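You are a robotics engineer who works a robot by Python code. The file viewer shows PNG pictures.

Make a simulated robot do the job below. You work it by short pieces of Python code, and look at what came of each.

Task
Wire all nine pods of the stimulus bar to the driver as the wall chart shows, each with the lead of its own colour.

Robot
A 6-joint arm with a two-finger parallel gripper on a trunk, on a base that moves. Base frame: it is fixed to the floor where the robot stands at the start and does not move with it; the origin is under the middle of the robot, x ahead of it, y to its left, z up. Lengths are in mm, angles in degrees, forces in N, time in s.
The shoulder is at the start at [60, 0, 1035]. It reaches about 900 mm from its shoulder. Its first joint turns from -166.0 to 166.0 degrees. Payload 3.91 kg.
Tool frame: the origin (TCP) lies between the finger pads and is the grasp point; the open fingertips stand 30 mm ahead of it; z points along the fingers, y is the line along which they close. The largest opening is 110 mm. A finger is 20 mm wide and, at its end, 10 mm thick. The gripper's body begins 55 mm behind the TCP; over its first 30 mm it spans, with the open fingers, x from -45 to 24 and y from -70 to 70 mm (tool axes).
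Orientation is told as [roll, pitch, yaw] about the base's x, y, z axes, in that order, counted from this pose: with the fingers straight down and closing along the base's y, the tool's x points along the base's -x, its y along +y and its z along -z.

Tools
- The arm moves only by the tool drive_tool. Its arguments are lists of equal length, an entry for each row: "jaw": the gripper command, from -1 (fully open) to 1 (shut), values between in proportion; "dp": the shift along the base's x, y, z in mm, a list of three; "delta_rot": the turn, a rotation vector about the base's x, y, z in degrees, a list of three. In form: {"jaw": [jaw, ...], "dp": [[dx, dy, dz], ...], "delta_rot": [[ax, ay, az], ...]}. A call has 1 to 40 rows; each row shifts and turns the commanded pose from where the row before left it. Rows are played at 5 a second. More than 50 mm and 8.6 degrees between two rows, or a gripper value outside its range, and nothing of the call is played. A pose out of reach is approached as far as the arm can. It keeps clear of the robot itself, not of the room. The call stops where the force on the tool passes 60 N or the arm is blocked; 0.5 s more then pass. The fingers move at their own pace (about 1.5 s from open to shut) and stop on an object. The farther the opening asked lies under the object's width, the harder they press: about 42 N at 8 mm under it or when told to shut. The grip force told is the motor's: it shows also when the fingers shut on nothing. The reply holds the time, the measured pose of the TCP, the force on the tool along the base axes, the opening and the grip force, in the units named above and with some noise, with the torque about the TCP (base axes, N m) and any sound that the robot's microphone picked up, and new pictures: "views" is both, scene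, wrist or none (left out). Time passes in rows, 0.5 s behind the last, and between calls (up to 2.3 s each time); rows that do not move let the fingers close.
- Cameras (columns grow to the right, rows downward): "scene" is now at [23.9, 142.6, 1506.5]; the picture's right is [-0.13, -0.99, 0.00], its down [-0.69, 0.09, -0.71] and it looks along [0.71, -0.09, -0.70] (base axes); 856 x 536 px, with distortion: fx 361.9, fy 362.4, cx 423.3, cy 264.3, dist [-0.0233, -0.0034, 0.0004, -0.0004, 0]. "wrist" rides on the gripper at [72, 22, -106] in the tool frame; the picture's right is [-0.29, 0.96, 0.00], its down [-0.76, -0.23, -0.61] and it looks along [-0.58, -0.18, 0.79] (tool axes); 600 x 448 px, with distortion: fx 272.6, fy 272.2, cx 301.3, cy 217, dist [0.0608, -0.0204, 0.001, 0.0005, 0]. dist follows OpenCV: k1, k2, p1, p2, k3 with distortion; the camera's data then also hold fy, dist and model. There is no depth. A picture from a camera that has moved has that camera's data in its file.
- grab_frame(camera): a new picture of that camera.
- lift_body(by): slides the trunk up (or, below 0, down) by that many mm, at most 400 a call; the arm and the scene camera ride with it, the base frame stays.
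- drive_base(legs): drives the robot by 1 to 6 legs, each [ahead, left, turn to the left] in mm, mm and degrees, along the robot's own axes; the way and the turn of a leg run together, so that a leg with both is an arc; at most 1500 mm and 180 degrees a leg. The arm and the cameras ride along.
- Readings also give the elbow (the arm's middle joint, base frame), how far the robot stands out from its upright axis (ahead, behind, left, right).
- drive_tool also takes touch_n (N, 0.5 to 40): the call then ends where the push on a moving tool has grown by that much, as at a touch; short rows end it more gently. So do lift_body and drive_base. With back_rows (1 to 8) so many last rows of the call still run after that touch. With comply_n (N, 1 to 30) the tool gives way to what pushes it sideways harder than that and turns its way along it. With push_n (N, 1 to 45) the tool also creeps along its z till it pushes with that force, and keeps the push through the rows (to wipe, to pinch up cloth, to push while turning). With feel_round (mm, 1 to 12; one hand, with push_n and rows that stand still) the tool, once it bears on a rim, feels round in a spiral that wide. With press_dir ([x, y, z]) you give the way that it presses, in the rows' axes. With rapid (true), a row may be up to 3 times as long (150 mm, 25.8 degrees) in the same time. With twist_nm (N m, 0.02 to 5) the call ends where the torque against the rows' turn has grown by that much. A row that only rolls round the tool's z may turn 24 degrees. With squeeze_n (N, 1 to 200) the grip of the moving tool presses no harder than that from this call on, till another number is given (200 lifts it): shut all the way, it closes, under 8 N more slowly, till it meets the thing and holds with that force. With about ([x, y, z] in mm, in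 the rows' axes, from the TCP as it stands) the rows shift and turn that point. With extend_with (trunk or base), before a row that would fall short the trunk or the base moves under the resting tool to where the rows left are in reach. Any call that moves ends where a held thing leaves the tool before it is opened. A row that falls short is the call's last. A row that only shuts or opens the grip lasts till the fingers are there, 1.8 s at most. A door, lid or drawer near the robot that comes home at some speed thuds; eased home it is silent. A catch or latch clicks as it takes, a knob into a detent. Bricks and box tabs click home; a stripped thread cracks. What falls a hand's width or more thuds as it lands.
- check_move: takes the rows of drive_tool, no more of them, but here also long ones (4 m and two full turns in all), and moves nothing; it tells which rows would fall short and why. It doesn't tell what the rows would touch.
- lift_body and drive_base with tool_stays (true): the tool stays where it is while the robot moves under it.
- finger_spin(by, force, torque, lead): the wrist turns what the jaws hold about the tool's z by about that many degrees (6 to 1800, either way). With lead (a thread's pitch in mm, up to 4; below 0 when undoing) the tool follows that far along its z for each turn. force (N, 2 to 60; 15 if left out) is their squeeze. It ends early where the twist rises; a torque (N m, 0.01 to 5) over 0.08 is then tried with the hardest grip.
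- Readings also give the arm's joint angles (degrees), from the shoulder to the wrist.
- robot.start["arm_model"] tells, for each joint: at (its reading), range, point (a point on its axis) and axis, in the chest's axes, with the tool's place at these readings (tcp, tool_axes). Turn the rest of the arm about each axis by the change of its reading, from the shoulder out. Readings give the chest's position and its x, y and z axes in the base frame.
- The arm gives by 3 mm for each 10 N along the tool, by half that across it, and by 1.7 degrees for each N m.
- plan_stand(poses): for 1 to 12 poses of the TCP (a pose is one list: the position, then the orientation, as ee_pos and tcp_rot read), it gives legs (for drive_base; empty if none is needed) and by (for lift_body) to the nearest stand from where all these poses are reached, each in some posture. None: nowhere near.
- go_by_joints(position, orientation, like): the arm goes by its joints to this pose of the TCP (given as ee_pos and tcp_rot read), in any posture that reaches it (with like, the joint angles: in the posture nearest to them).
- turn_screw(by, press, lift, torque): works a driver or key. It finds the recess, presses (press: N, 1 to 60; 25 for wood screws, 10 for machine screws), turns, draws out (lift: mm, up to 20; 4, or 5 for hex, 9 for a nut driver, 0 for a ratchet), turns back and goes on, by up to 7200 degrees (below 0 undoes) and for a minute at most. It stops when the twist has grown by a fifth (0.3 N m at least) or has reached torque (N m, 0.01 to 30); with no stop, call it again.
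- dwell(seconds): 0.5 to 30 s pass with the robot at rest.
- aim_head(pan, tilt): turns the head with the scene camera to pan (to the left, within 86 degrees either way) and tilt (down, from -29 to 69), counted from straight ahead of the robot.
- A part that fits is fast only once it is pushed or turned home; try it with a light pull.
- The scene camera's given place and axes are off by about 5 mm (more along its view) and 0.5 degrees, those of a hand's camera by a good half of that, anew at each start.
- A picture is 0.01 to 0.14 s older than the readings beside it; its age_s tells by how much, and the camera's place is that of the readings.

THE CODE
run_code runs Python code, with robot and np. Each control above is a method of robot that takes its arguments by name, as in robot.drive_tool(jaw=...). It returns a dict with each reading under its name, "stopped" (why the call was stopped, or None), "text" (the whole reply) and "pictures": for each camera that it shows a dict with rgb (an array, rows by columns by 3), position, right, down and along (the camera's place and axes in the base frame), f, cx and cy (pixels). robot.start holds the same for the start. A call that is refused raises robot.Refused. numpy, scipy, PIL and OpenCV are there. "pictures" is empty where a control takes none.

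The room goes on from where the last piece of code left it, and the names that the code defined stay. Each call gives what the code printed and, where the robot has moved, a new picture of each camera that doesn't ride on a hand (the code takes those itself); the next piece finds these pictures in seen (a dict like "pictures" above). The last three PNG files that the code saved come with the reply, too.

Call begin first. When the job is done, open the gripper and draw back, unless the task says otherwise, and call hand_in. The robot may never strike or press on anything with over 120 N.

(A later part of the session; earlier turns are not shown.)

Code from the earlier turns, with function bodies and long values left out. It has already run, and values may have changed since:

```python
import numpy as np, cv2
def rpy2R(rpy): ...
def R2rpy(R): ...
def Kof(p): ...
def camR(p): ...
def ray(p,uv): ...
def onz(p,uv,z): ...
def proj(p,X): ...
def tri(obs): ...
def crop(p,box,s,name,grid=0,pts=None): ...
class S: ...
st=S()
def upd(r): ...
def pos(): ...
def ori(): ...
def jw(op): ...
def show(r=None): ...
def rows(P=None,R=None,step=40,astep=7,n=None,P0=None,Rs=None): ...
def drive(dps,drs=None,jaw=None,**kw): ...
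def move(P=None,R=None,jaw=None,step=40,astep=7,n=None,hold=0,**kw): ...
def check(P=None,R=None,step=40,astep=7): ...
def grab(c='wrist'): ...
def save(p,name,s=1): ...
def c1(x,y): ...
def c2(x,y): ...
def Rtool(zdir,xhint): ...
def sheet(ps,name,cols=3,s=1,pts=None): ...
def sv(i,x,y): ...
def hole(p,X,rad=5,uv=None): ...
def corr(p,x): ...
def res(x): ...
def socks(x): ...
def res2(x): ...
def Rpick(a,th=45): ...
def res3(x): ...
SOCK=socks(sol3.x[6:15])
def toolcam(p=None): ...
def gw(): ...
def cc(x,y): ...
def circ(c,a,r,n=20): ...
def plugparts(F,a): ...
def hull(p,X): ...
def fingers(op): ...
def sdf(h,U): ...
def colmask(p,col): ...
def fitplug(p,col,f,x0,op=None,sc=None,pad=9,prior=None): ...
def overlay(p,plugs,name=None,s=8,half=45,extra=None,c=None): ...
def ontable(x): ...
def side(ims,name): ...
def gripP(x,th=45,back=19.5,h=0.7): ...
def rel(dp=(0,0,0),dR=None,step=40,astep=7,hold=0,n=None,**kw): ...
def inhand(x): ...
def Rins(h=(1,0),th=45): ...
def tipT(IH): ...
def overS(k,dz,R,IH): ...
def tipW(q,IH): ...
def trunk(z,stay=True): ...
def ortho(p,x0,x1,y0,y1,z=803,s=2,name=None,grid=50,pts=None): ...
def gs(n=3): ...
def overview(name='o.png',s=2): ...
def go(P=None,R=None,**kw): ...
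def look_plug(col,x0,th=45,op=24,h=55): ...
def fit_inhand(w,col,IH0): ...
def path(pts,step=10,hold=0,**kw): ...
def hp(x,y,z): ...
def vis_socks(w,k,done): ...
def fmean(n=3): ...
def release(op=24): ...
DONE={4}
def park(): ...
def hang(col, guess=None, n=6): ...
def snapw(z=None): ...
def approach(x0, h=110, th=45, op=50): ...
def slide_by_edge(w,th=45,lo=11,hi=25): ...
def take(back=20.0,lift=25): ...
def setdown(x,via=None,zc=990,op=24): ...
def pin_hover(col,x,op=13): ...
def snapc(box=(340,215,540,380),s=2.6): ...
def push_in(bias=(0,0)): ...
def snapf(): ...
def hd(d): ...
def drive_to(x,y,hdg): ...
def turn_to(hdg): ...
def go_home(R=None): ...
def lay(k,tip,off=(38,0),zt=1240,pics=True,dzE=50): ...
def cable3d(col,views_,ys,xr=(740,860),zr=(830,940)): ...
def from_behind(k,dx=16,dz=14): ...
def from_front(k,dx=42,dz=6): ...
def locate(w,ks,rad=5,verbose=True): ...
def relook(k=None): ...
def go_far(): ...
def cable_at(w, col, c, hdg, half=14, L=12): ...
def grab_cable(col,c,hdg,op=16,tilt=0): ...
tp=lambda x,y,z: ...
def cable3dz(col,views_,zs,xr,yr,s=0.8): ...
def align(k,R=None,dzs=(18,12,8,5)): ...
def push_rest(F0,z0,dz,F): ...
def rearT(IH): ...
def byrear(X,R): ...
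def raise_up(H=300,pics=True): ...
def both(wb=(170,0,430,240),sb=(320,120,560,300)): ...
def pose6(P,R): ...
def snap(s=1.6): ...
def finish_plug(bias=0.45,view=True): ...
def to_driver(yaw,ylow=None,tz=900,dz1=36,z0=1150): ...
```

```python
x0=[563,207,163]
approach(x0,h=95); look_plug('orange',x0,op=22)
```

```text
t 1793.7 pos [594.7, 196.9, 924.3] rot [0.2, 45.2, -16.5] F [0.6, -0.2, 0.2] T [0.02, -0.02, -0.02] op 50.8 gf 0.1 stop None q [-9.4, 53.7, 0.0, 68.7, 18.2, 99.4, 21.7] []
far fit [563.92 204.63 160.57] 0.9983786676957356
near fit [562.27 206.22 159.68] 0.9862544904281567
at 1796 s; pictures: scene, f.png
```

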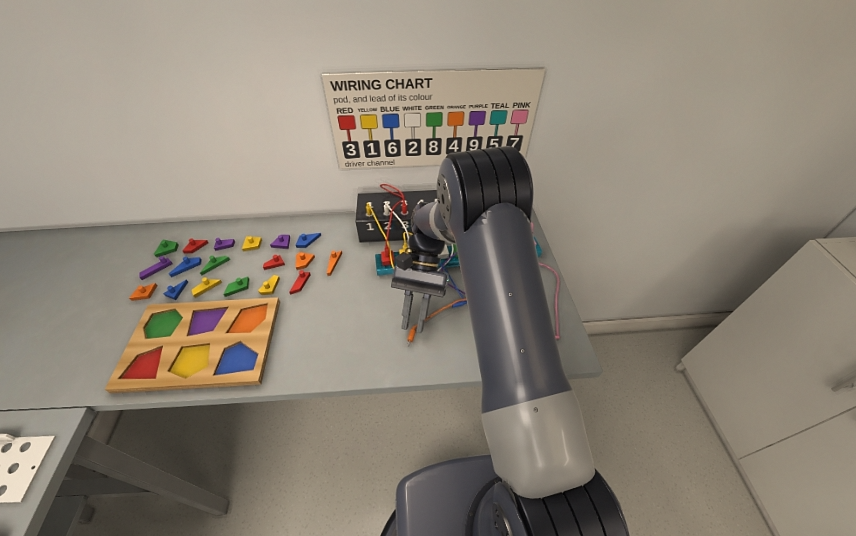

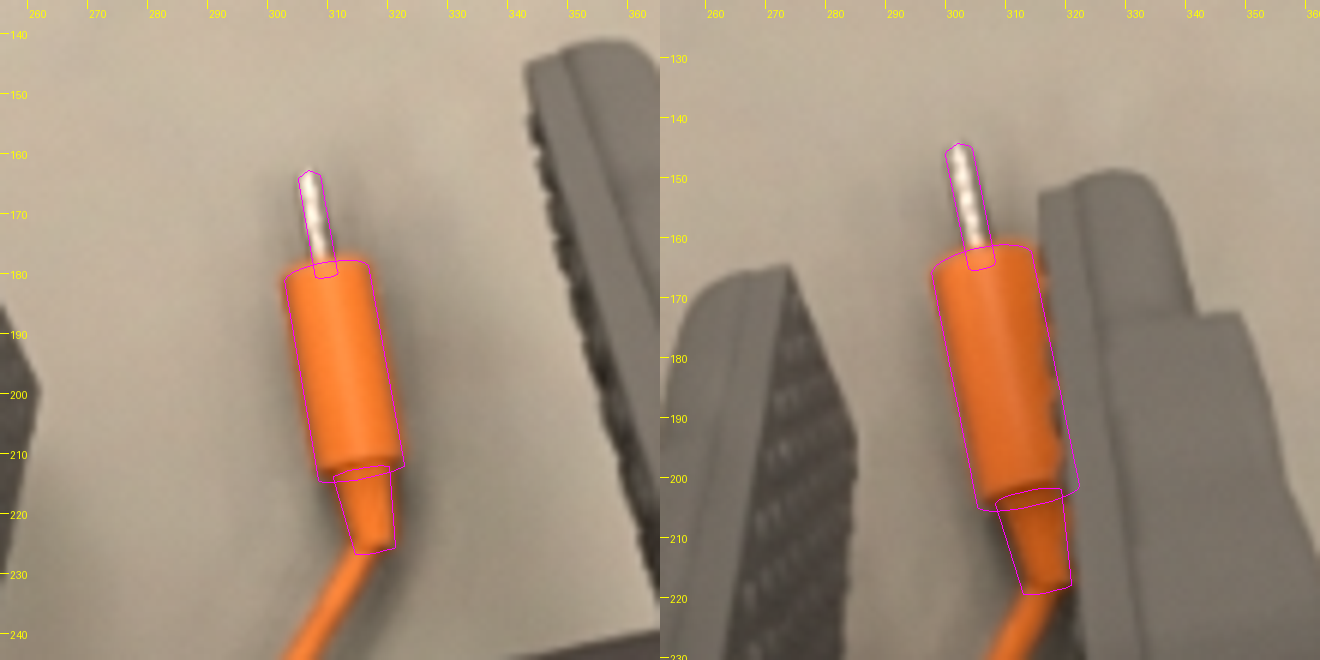

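```python
take(back=20)
raise_up(H=290)
```

```text
STOPPED stopped in row 11: the force on the tool changed by as much as was asked; the commanded pose now lies on the row's line, as far along as the tool got
touch True [0.15, 0.18, 0.22] corner height -0.2 0.4
opening 10.3 [0.2, 0.1, 0.5]
in hand [21.2  5.4  0.   0.1] op 10.3
[638. 159. 940.] 225
[-0.7, -0.3, 0.3]
[ 699.  105. 1067.] 232
[0.5, 0.0, 0.1]
[ 790.   16. 1168.] 290
[-0.1, -0.1, 0.1]
at 1815 s; pictures: scene, g.png, s.png, w.png
```

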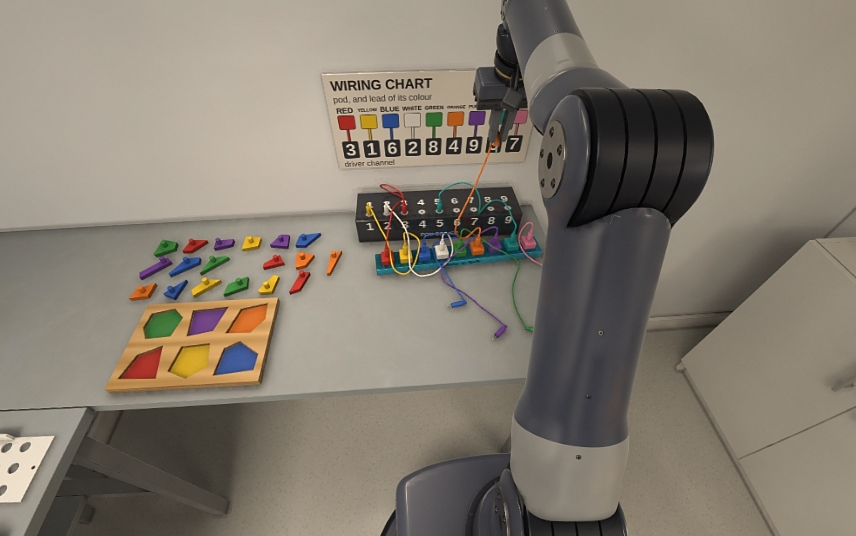

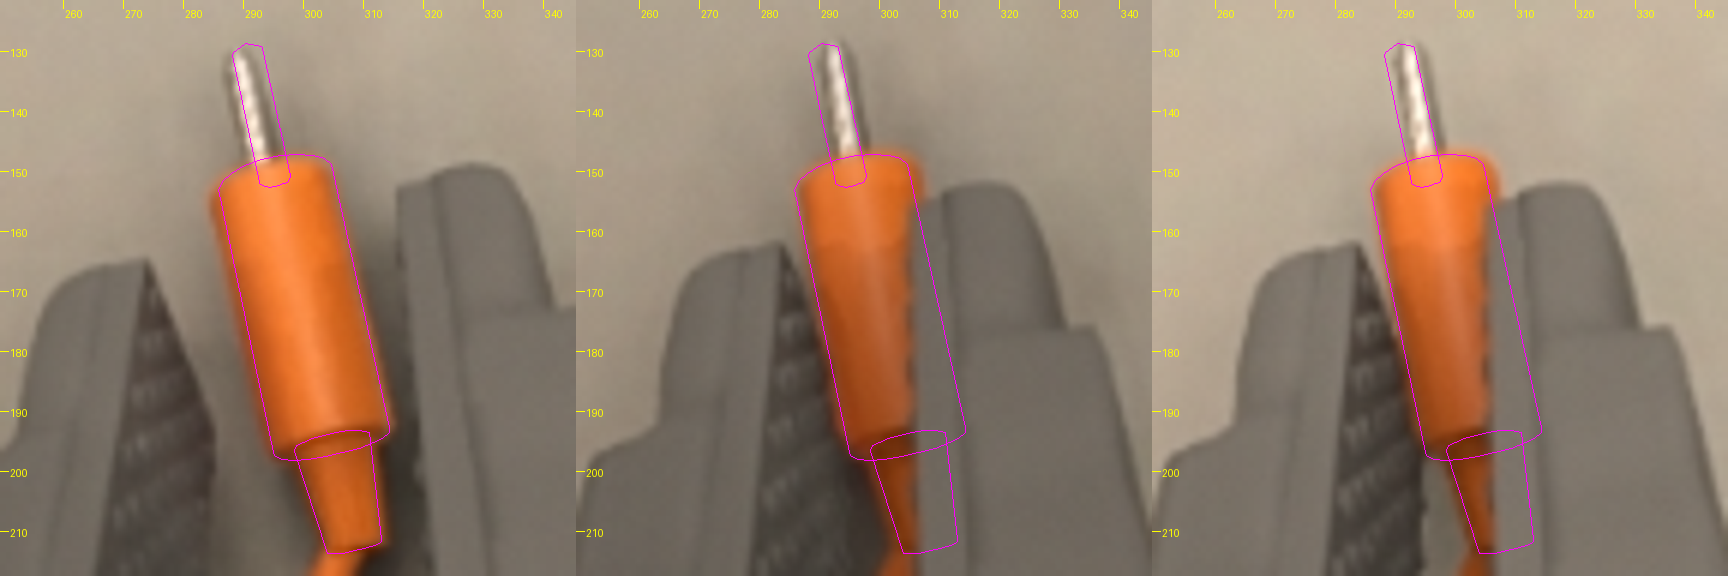

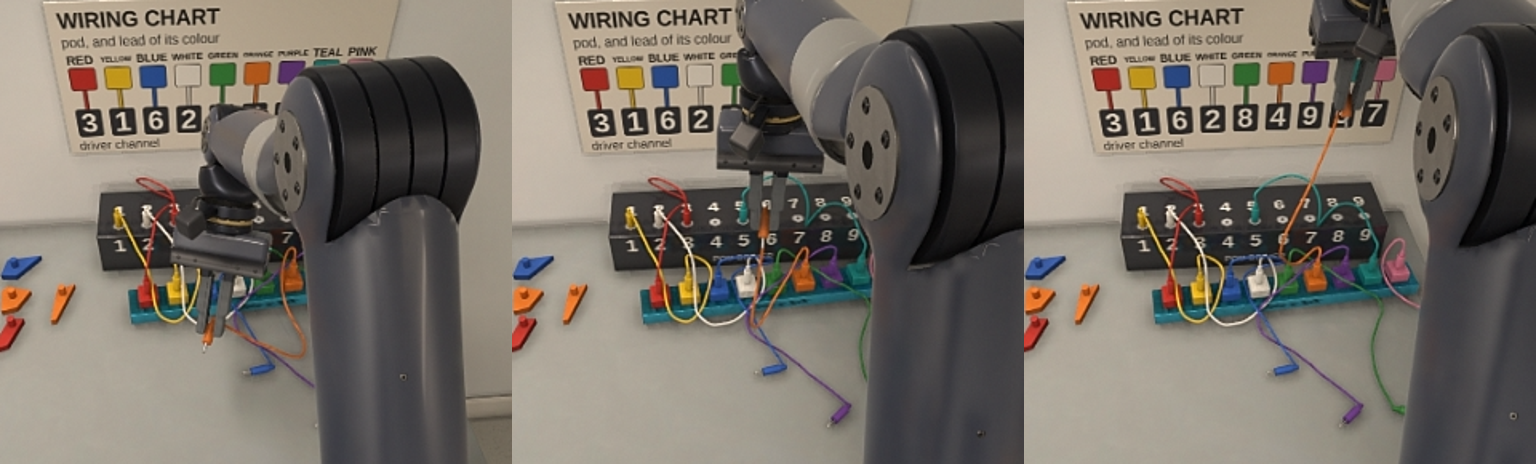

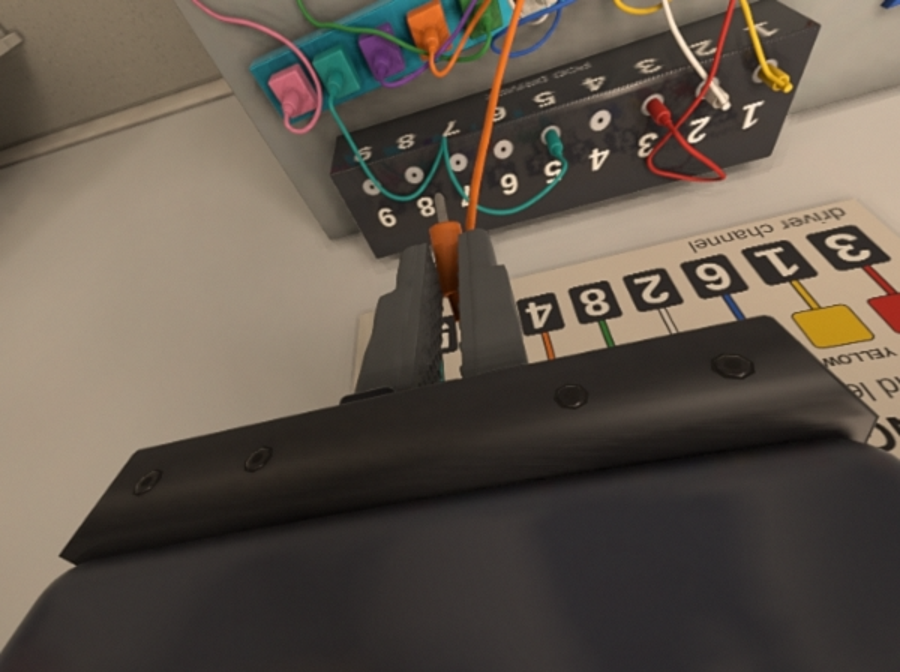

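```python
R=Rins(hd(-25),th=82); path([(byrear([815,115,1140],R),R)],step=8,hold=3)
w0=gw()
to_driver(-25,ylow=115,dz1=45,z0=1115)
st.IH=[21.3,5.4,0,0.3,0.6]
side([crop(w0,(170,0,430,240),3,None),overlay(toolcam(st.w_held),[inhand(st.IH)],s=8,half=45,c=(298,170))],'s.png')
```

```text
t 1831.0 pos [880.4, 156.7, 952.1] rot [-0.1, -44.9, -25.3] F [-0.4, 0.1, 1.0] T [0.02, 0.04, 0.04] op 10.5 gf 41.6 stop None q [-15.4, 46.2, 0.0, 51.9, -36.2, 50.7, 56.0] []
at 1831 s; pictures: scene, g.png, w.png, s.png
```

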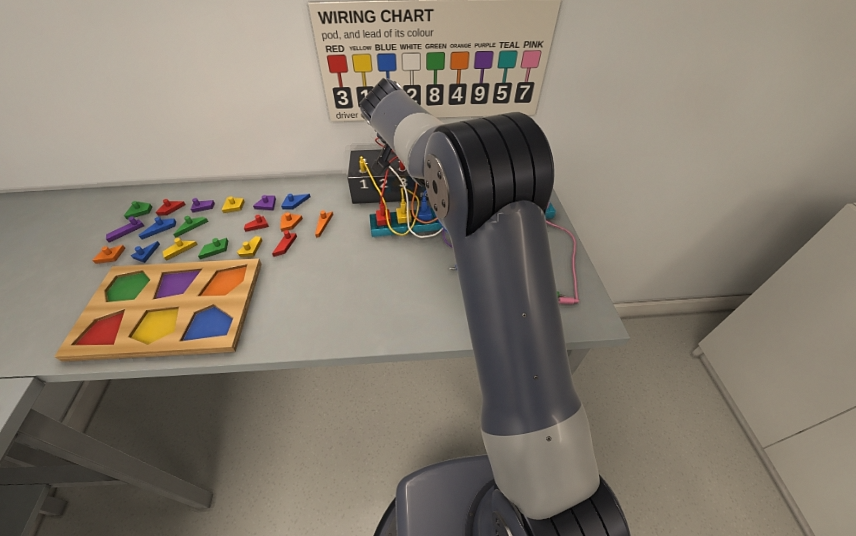

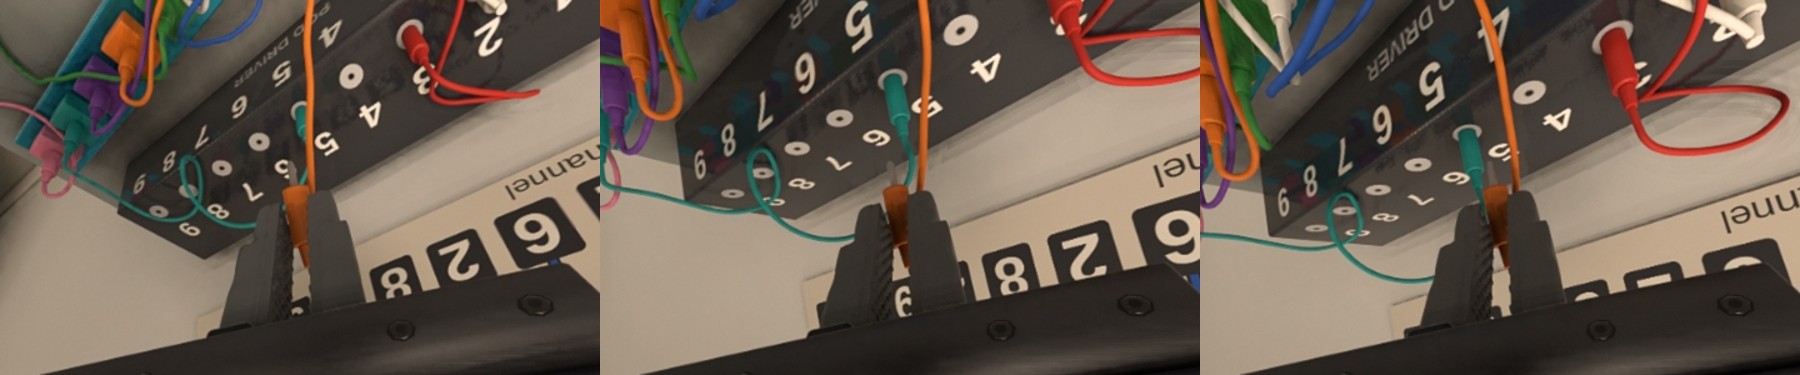

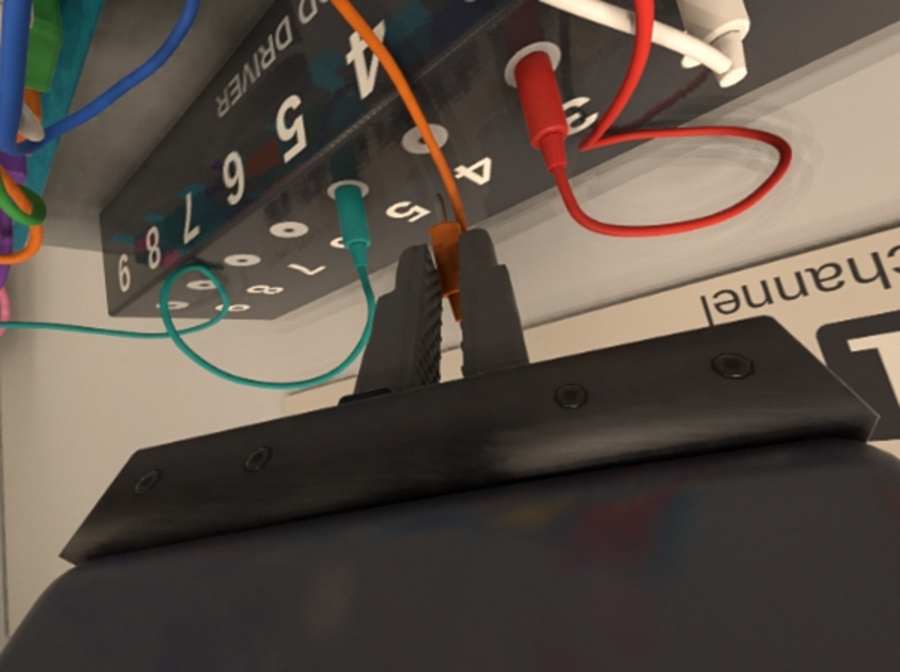

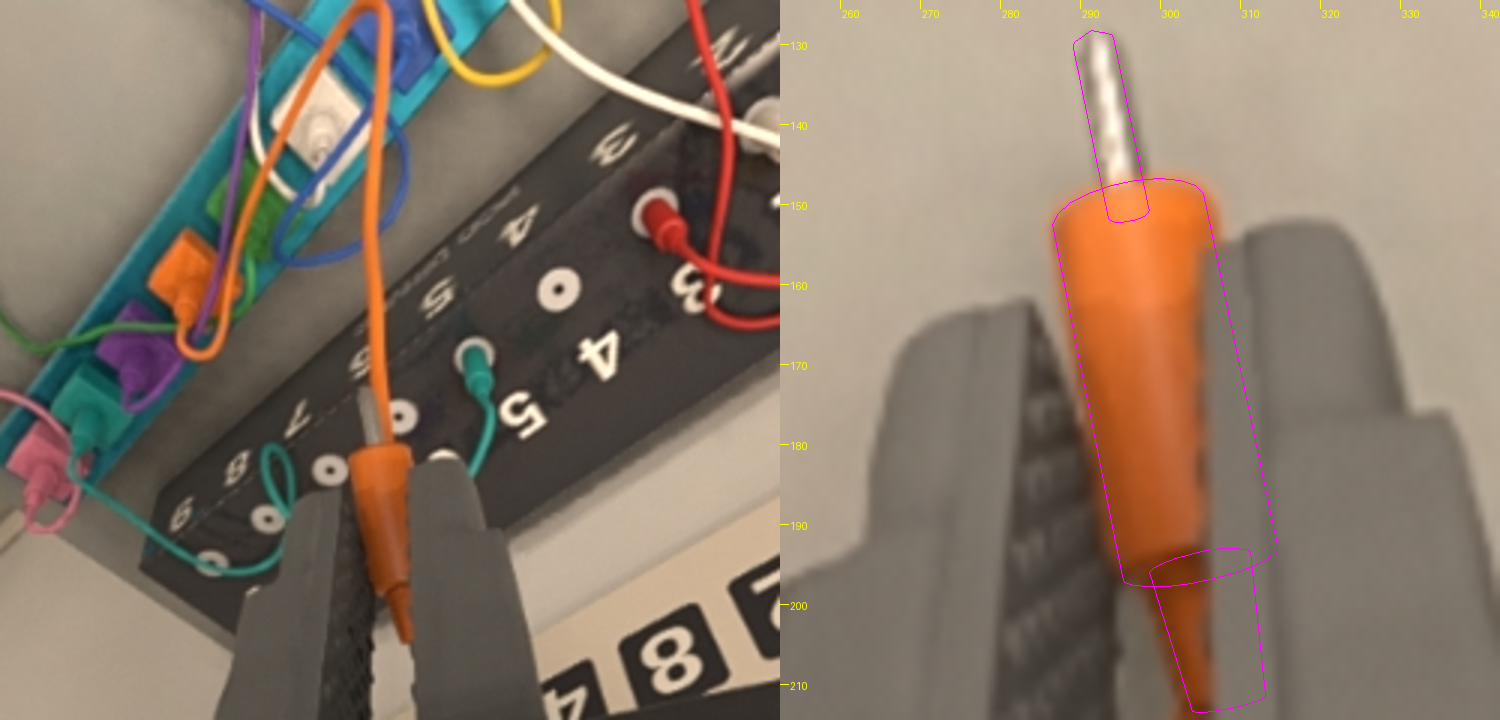

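```python
st.IH=[21.3,5.4,0,0.35,0.9]
k=12; pts=[(overS(k,30,Rins(hd(y)),st.IH),Rins(hd(y))) for y in (-25,-12,0,12,25)]
path(pts,step=6,hold=1); R=Rins(hd(25)); st.Rd=R
go(overS(k,20,R,st.IH),R,step=4,hold=3); show()
w=gw(); save(w,'w.png',1.5); overlay(toolcam(w),[inhand(st.IH)],'f.png',s=5,half=90,extra=np.atleast_2d(proj(w,SOCK)),c=(291,130))
```

```text
t 1835.5 pos [880.8, 137.9, 950.8] rot [-0.1, -44.9, 24.8] F [0.2, 0.0, 0.0] T [0.0, 0.0, 0.03] op 10.5 gf 41.9 stop None q [-1.1, 43.0, 0.0, 58.0, 26.8, 39.7, -38.8] []
at 1836 s; pictures: scene, w.png, f.png
```

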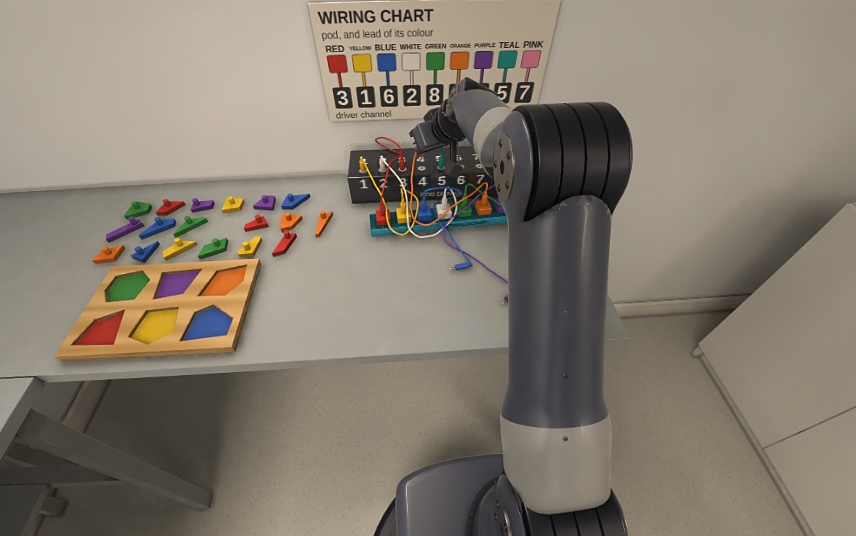

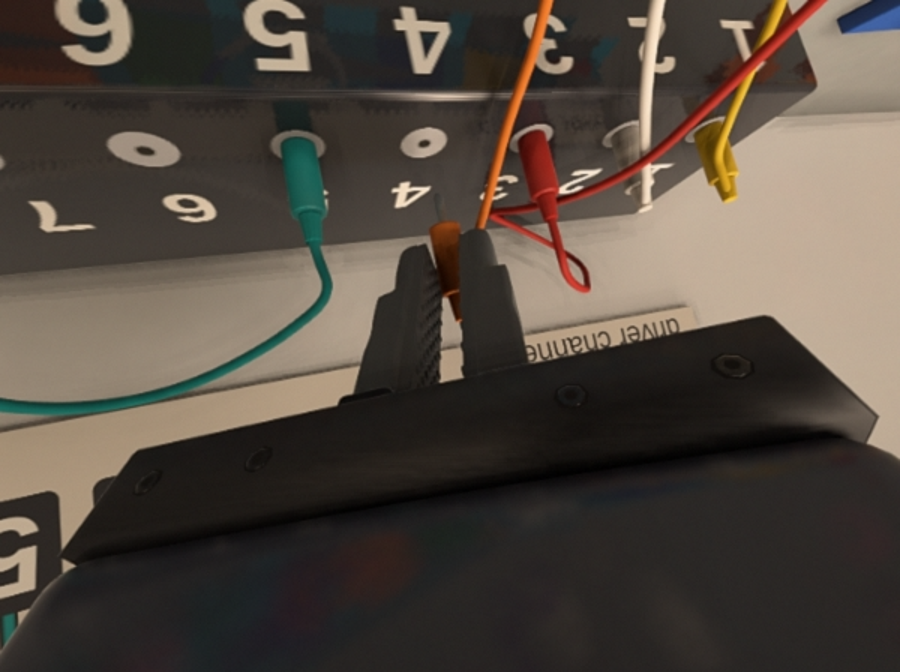

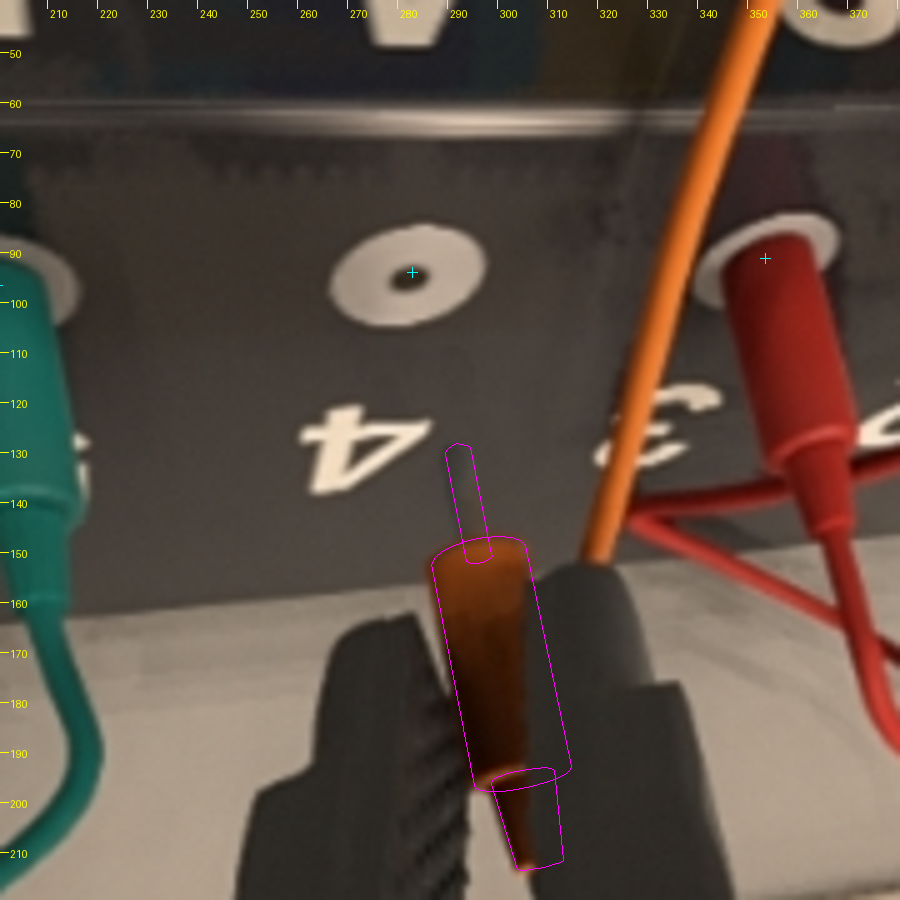

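```python
align(12,st.Rd)
```

```text
tip-socket [-1.22  0.86 17.43] filtered [-1.22  0.86 17.43] [12, 14] F [0.5, -0.6, 0.1]
tip-socket [ 0.99  0.4  11.82] filtered [ 0.75  0.28 11.91] [12, 14] F [0.4, -1.0, 0.2]
tip-socket [ 0.92 -0.03  7.7 ] filtered [ 0.64 -0.02  7.9 ] [12, 14] F [0.4, 0.5, -0.5]
tip-socket [1.13 0.54 5.49] filtered [0.66 0.38 5.12] [12, 14] F [-0.6, 0.0, -0.3]
at 1839 s; pictures: scene, f.png, w.png
```

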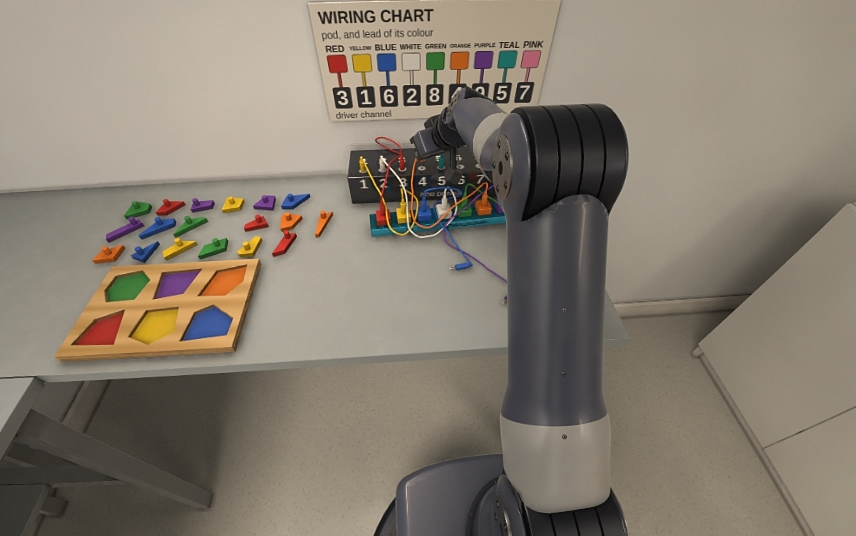

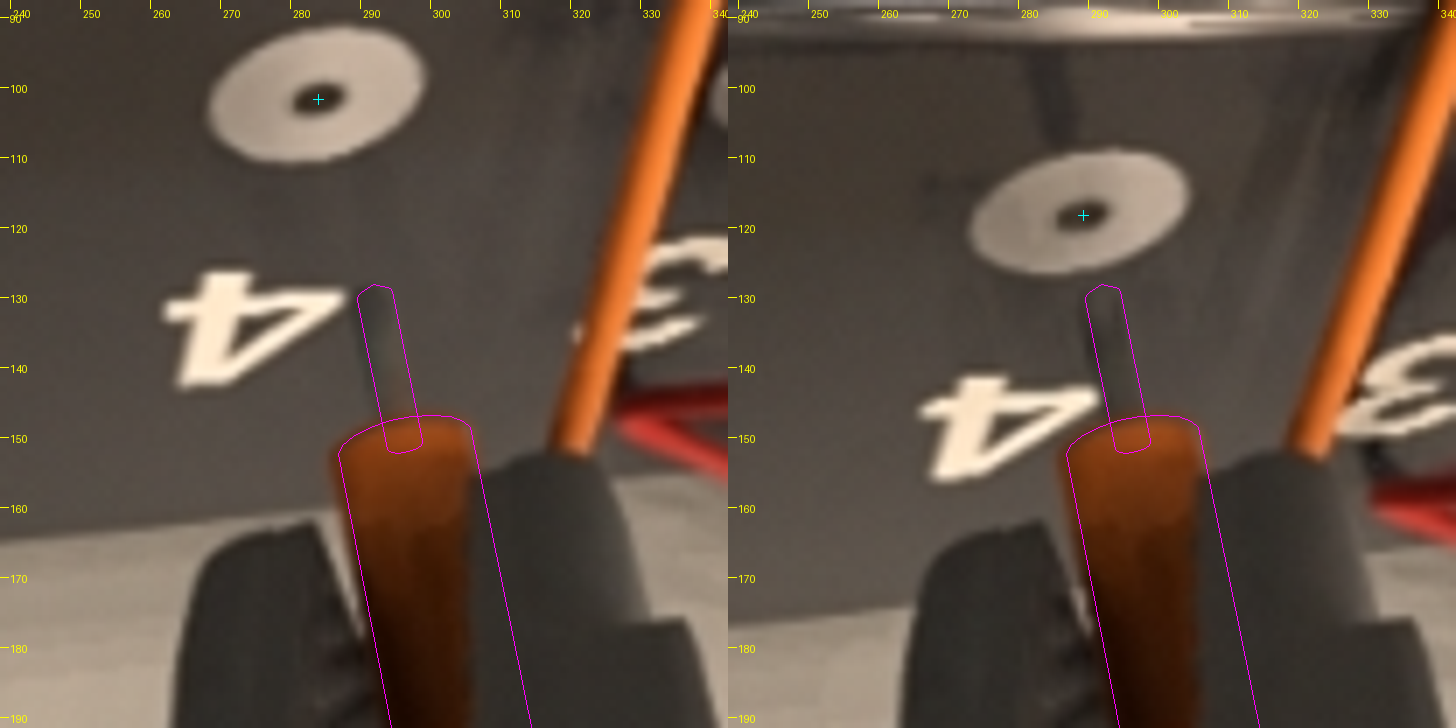

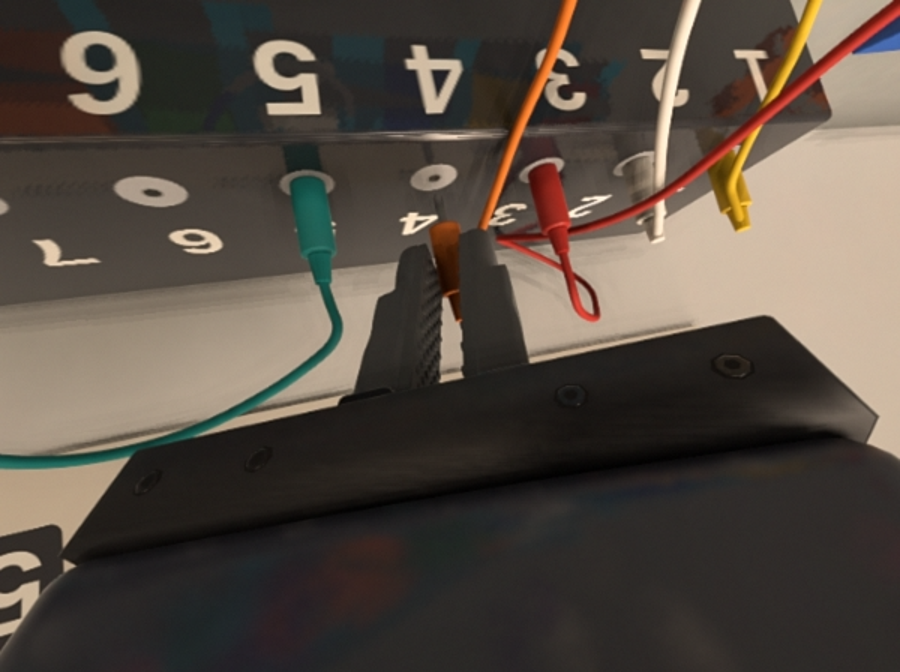

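```python
new=[21.2,5.4,0,0.15,0.5]; st.e=st.e+ori()@(tipT(new)-tipT(st.IH)); st.IH=new; print(st.e)
finish_plug(); print(DONE)
```

```text
[ 0.84 -0.03  5.22]
 cmd -4 z -3.7 [ 1.83 -0.67  1.64]
 cmd -6 z -4.8 [1.18 0.51 3.03]
 cmd -8 z -7.2 [1.45 0.43 2.3 ]
 cmd -10 z -8.7 [0.97 0.47 3.97]
 cmd -13 z -7.6 [0.73 0.72 6.88]
 cmd -16 z -11.4 [-0.1  -0.61  9.82]
 cmd -19 z -14.9 [ 0.31 -0.41  7.91]
 cmd -22 z -15.0 [ 0.28  0.84 12.25]
 cmd -24 z -15.1 [-2.31  1.53 16.96]
locate [] shift [0. 0. 0.] [0. 0. 0.] res []
pressed tip [ -0.25  -0.1  -15.08]
seated True
  pull -15.2 -14.8 [0.62 0.59 2.62]
  pull -14.2 -14.7 [0.81 1.1  0.82]
  pull -13.2 -14.6 [ 0.23  1.4  -1.98]
  pull -12.2 -14.8 [ 0.41  0.99 -5.92]
held True reseated with [-0.51  1.28  2.56]
{0, 1, 2, 3, 4, 5, 6, 7, 8, 9, 10, 11, 12, 13}
at 1875 s; pictures: scene, g.png, w.png, o.png
```

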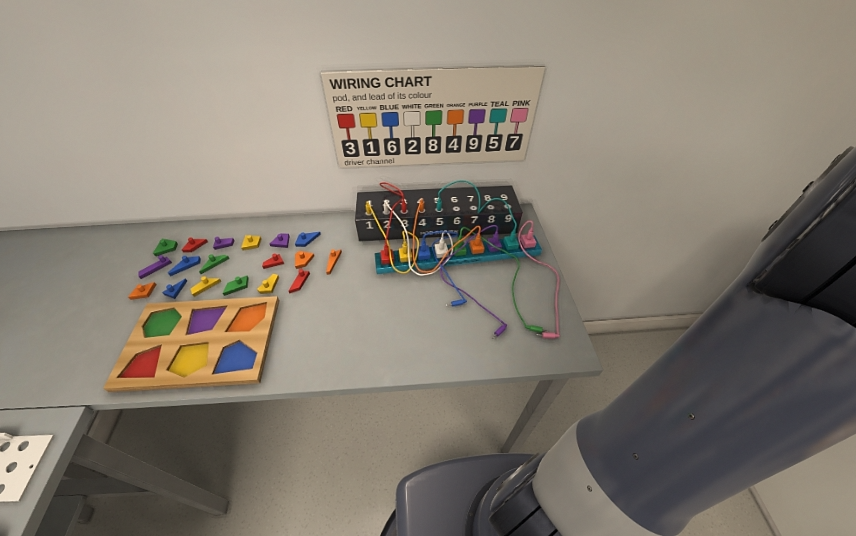

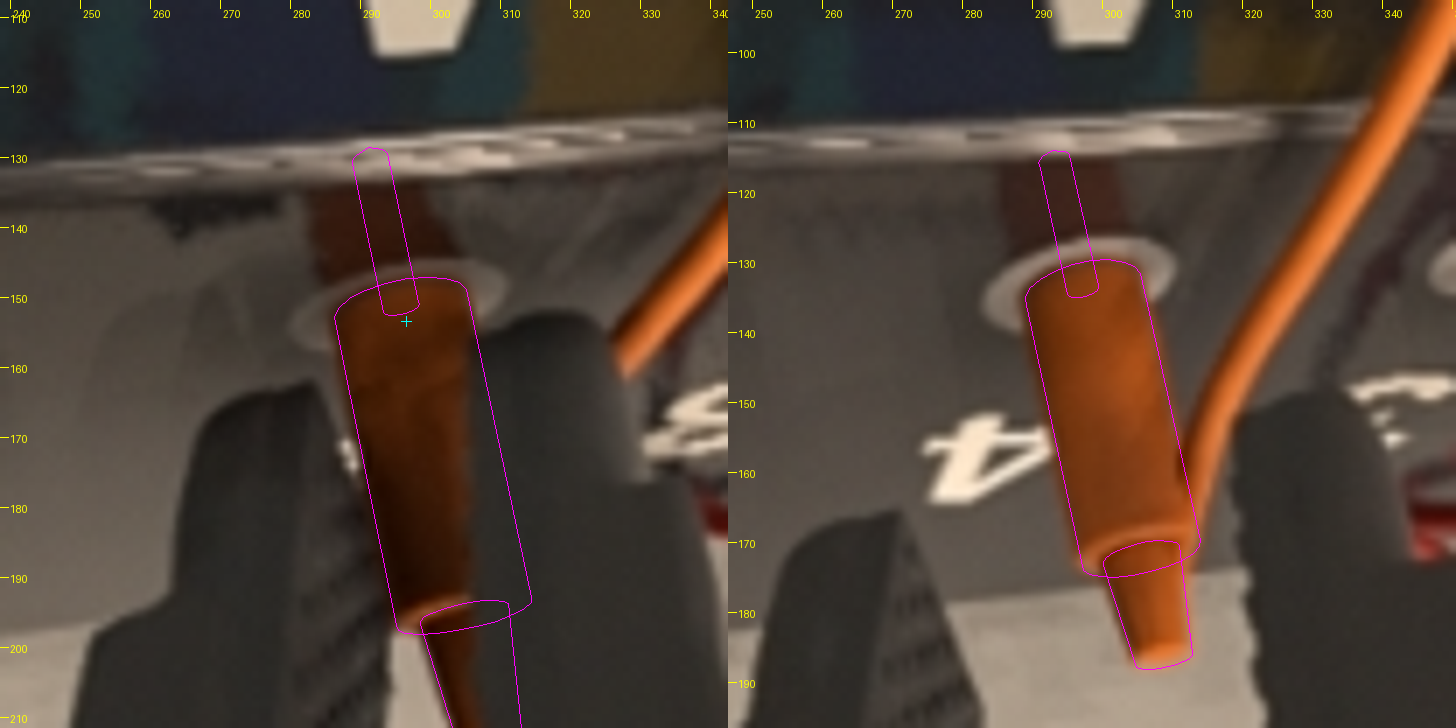

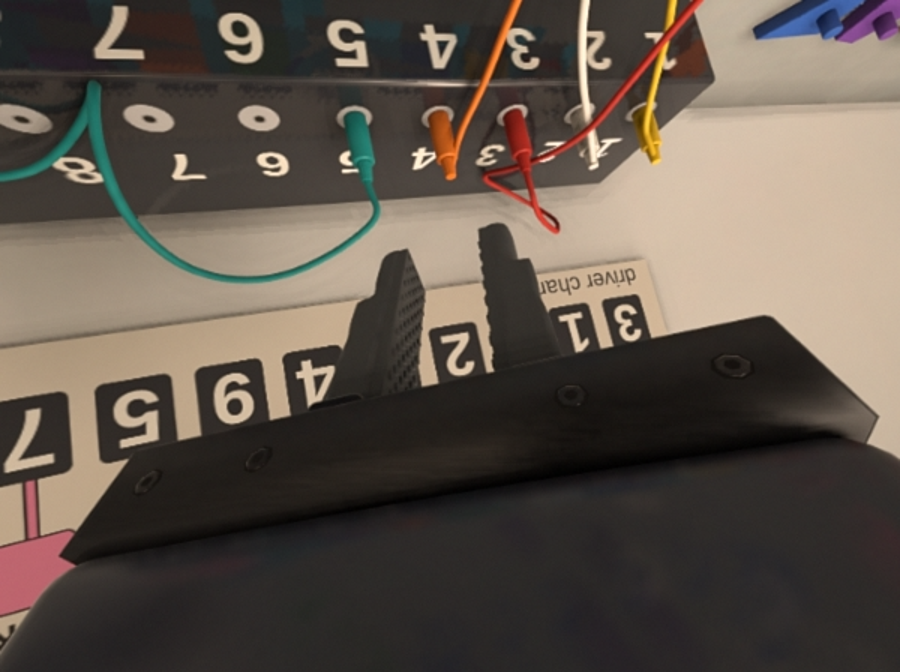

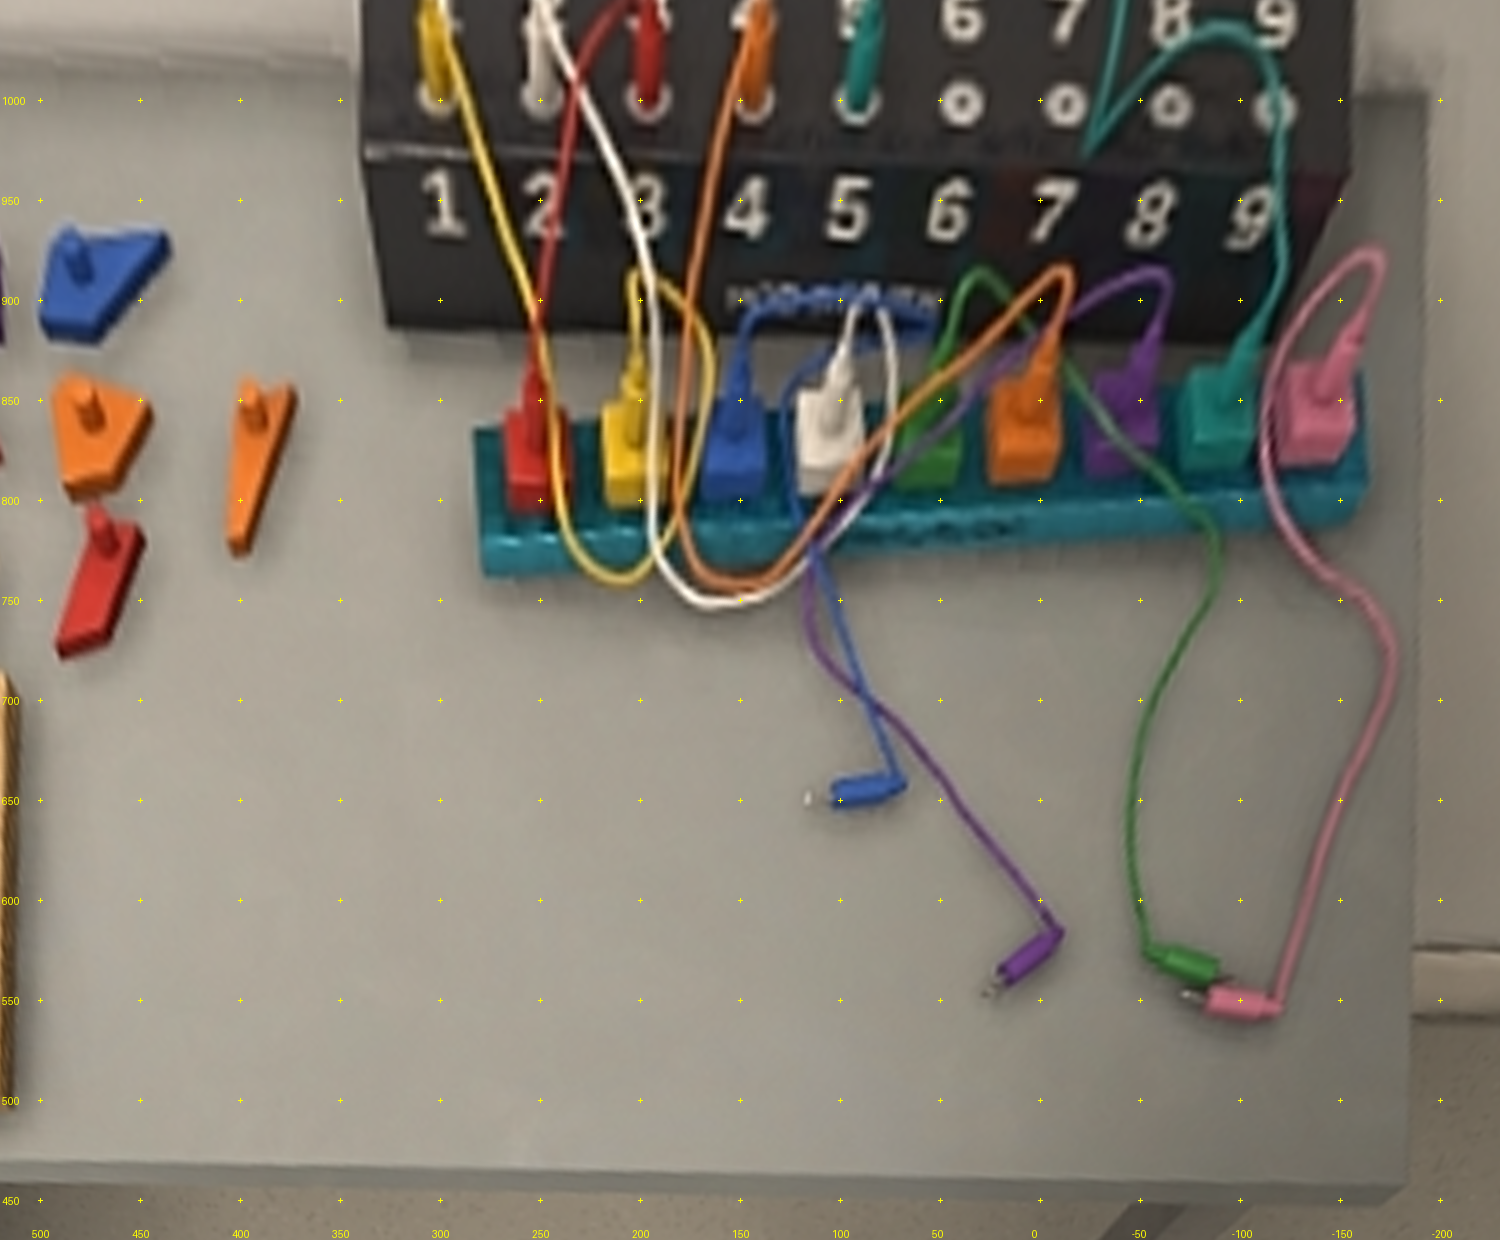

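```python
x0=[649,101,98]
approach(x0,h=95); look_plug('blue',x0,op=18); save(gw(),'w.png',1.5)
```

```text
t 1881.5 pos [651.7, 67.6, 925.5] rot [0.1, 45.1, -81.9] F [-0.3, 0.7, 0.5] T [0.0, -0.01, -0.03] op 50.7 gf 0.1 stop None q [16.8, 47.4, 0.0, 80.0, 40.9, 79.0, 46.9] []
far fit [646.58 101.62  99.96] 0.9825577815276345
near fit [646.45 101.12  99.32] 0.9538272064875999
at 1884 s; pictures: scene, f.png, w.png
```

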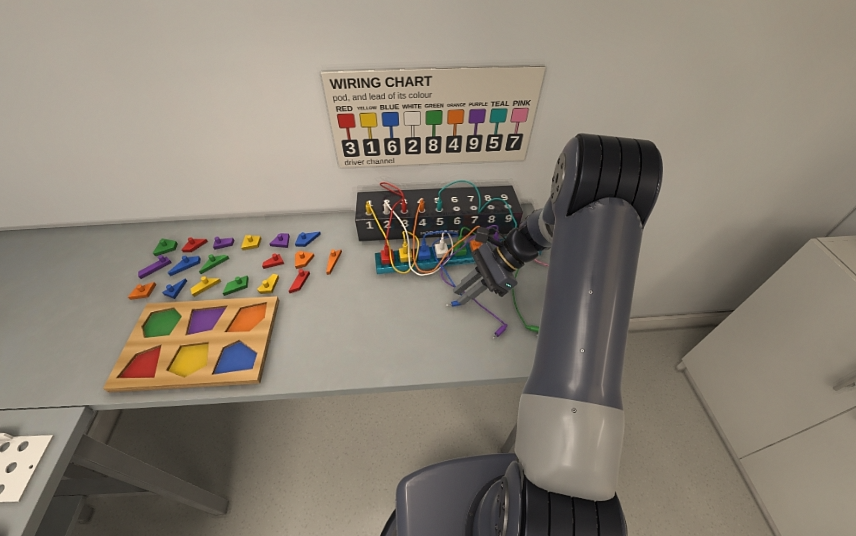

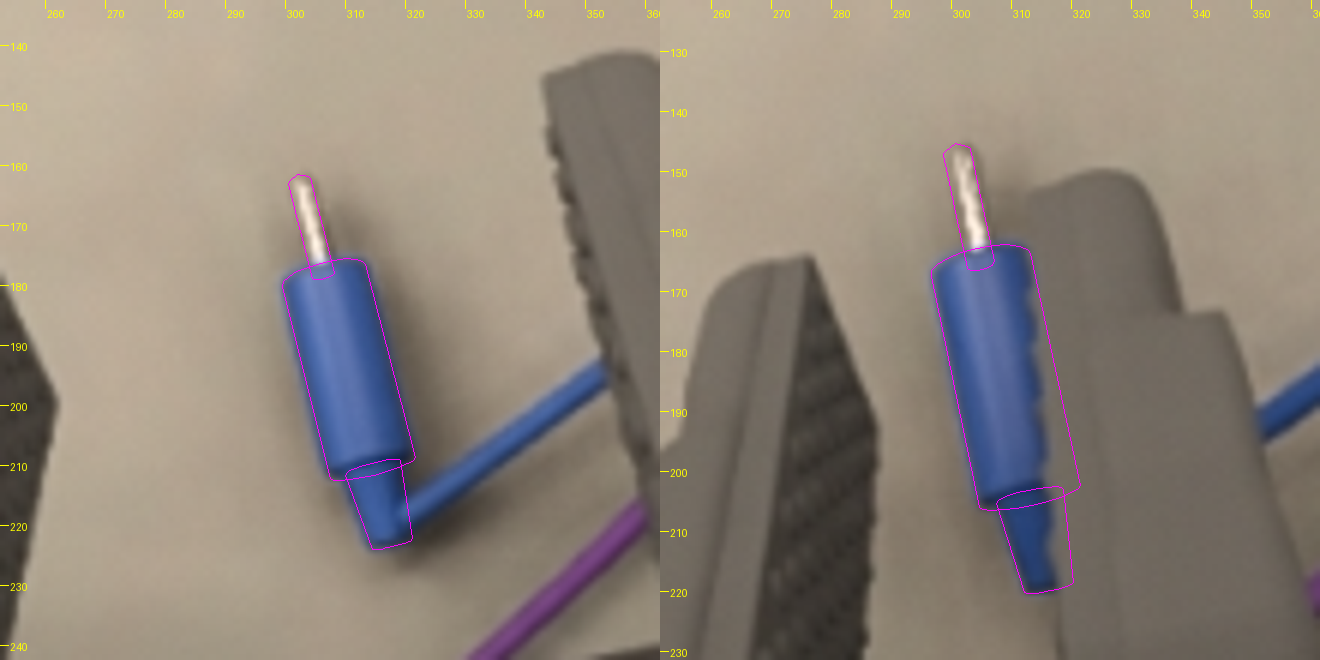

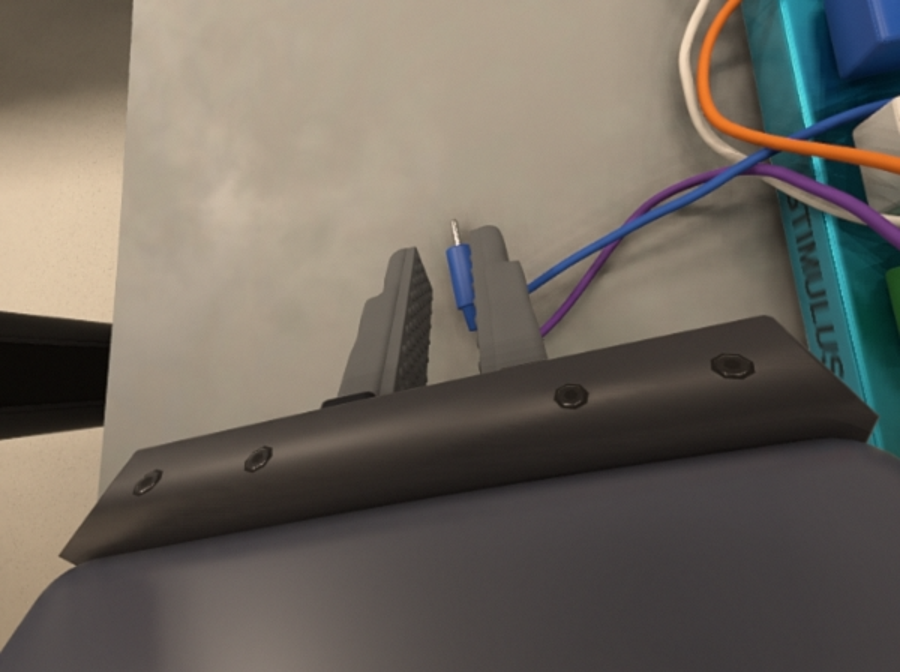

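```python
take(back=19.3,lift=20)
```

```text
STOPPED stopped in row 11: the force on the tool changed by as much as was asked; the commanded pose now lies on the row's line, as far along as the tool got
touch True [0.21, -0.01, 0.28] corner height -1.2 1.3
opening 10.2 [1.6, 0.5, 1.6]
in hand [19.7  5.4  0.   0.1] op 10.2
at 1891 s; pictures: scene, g.png
```

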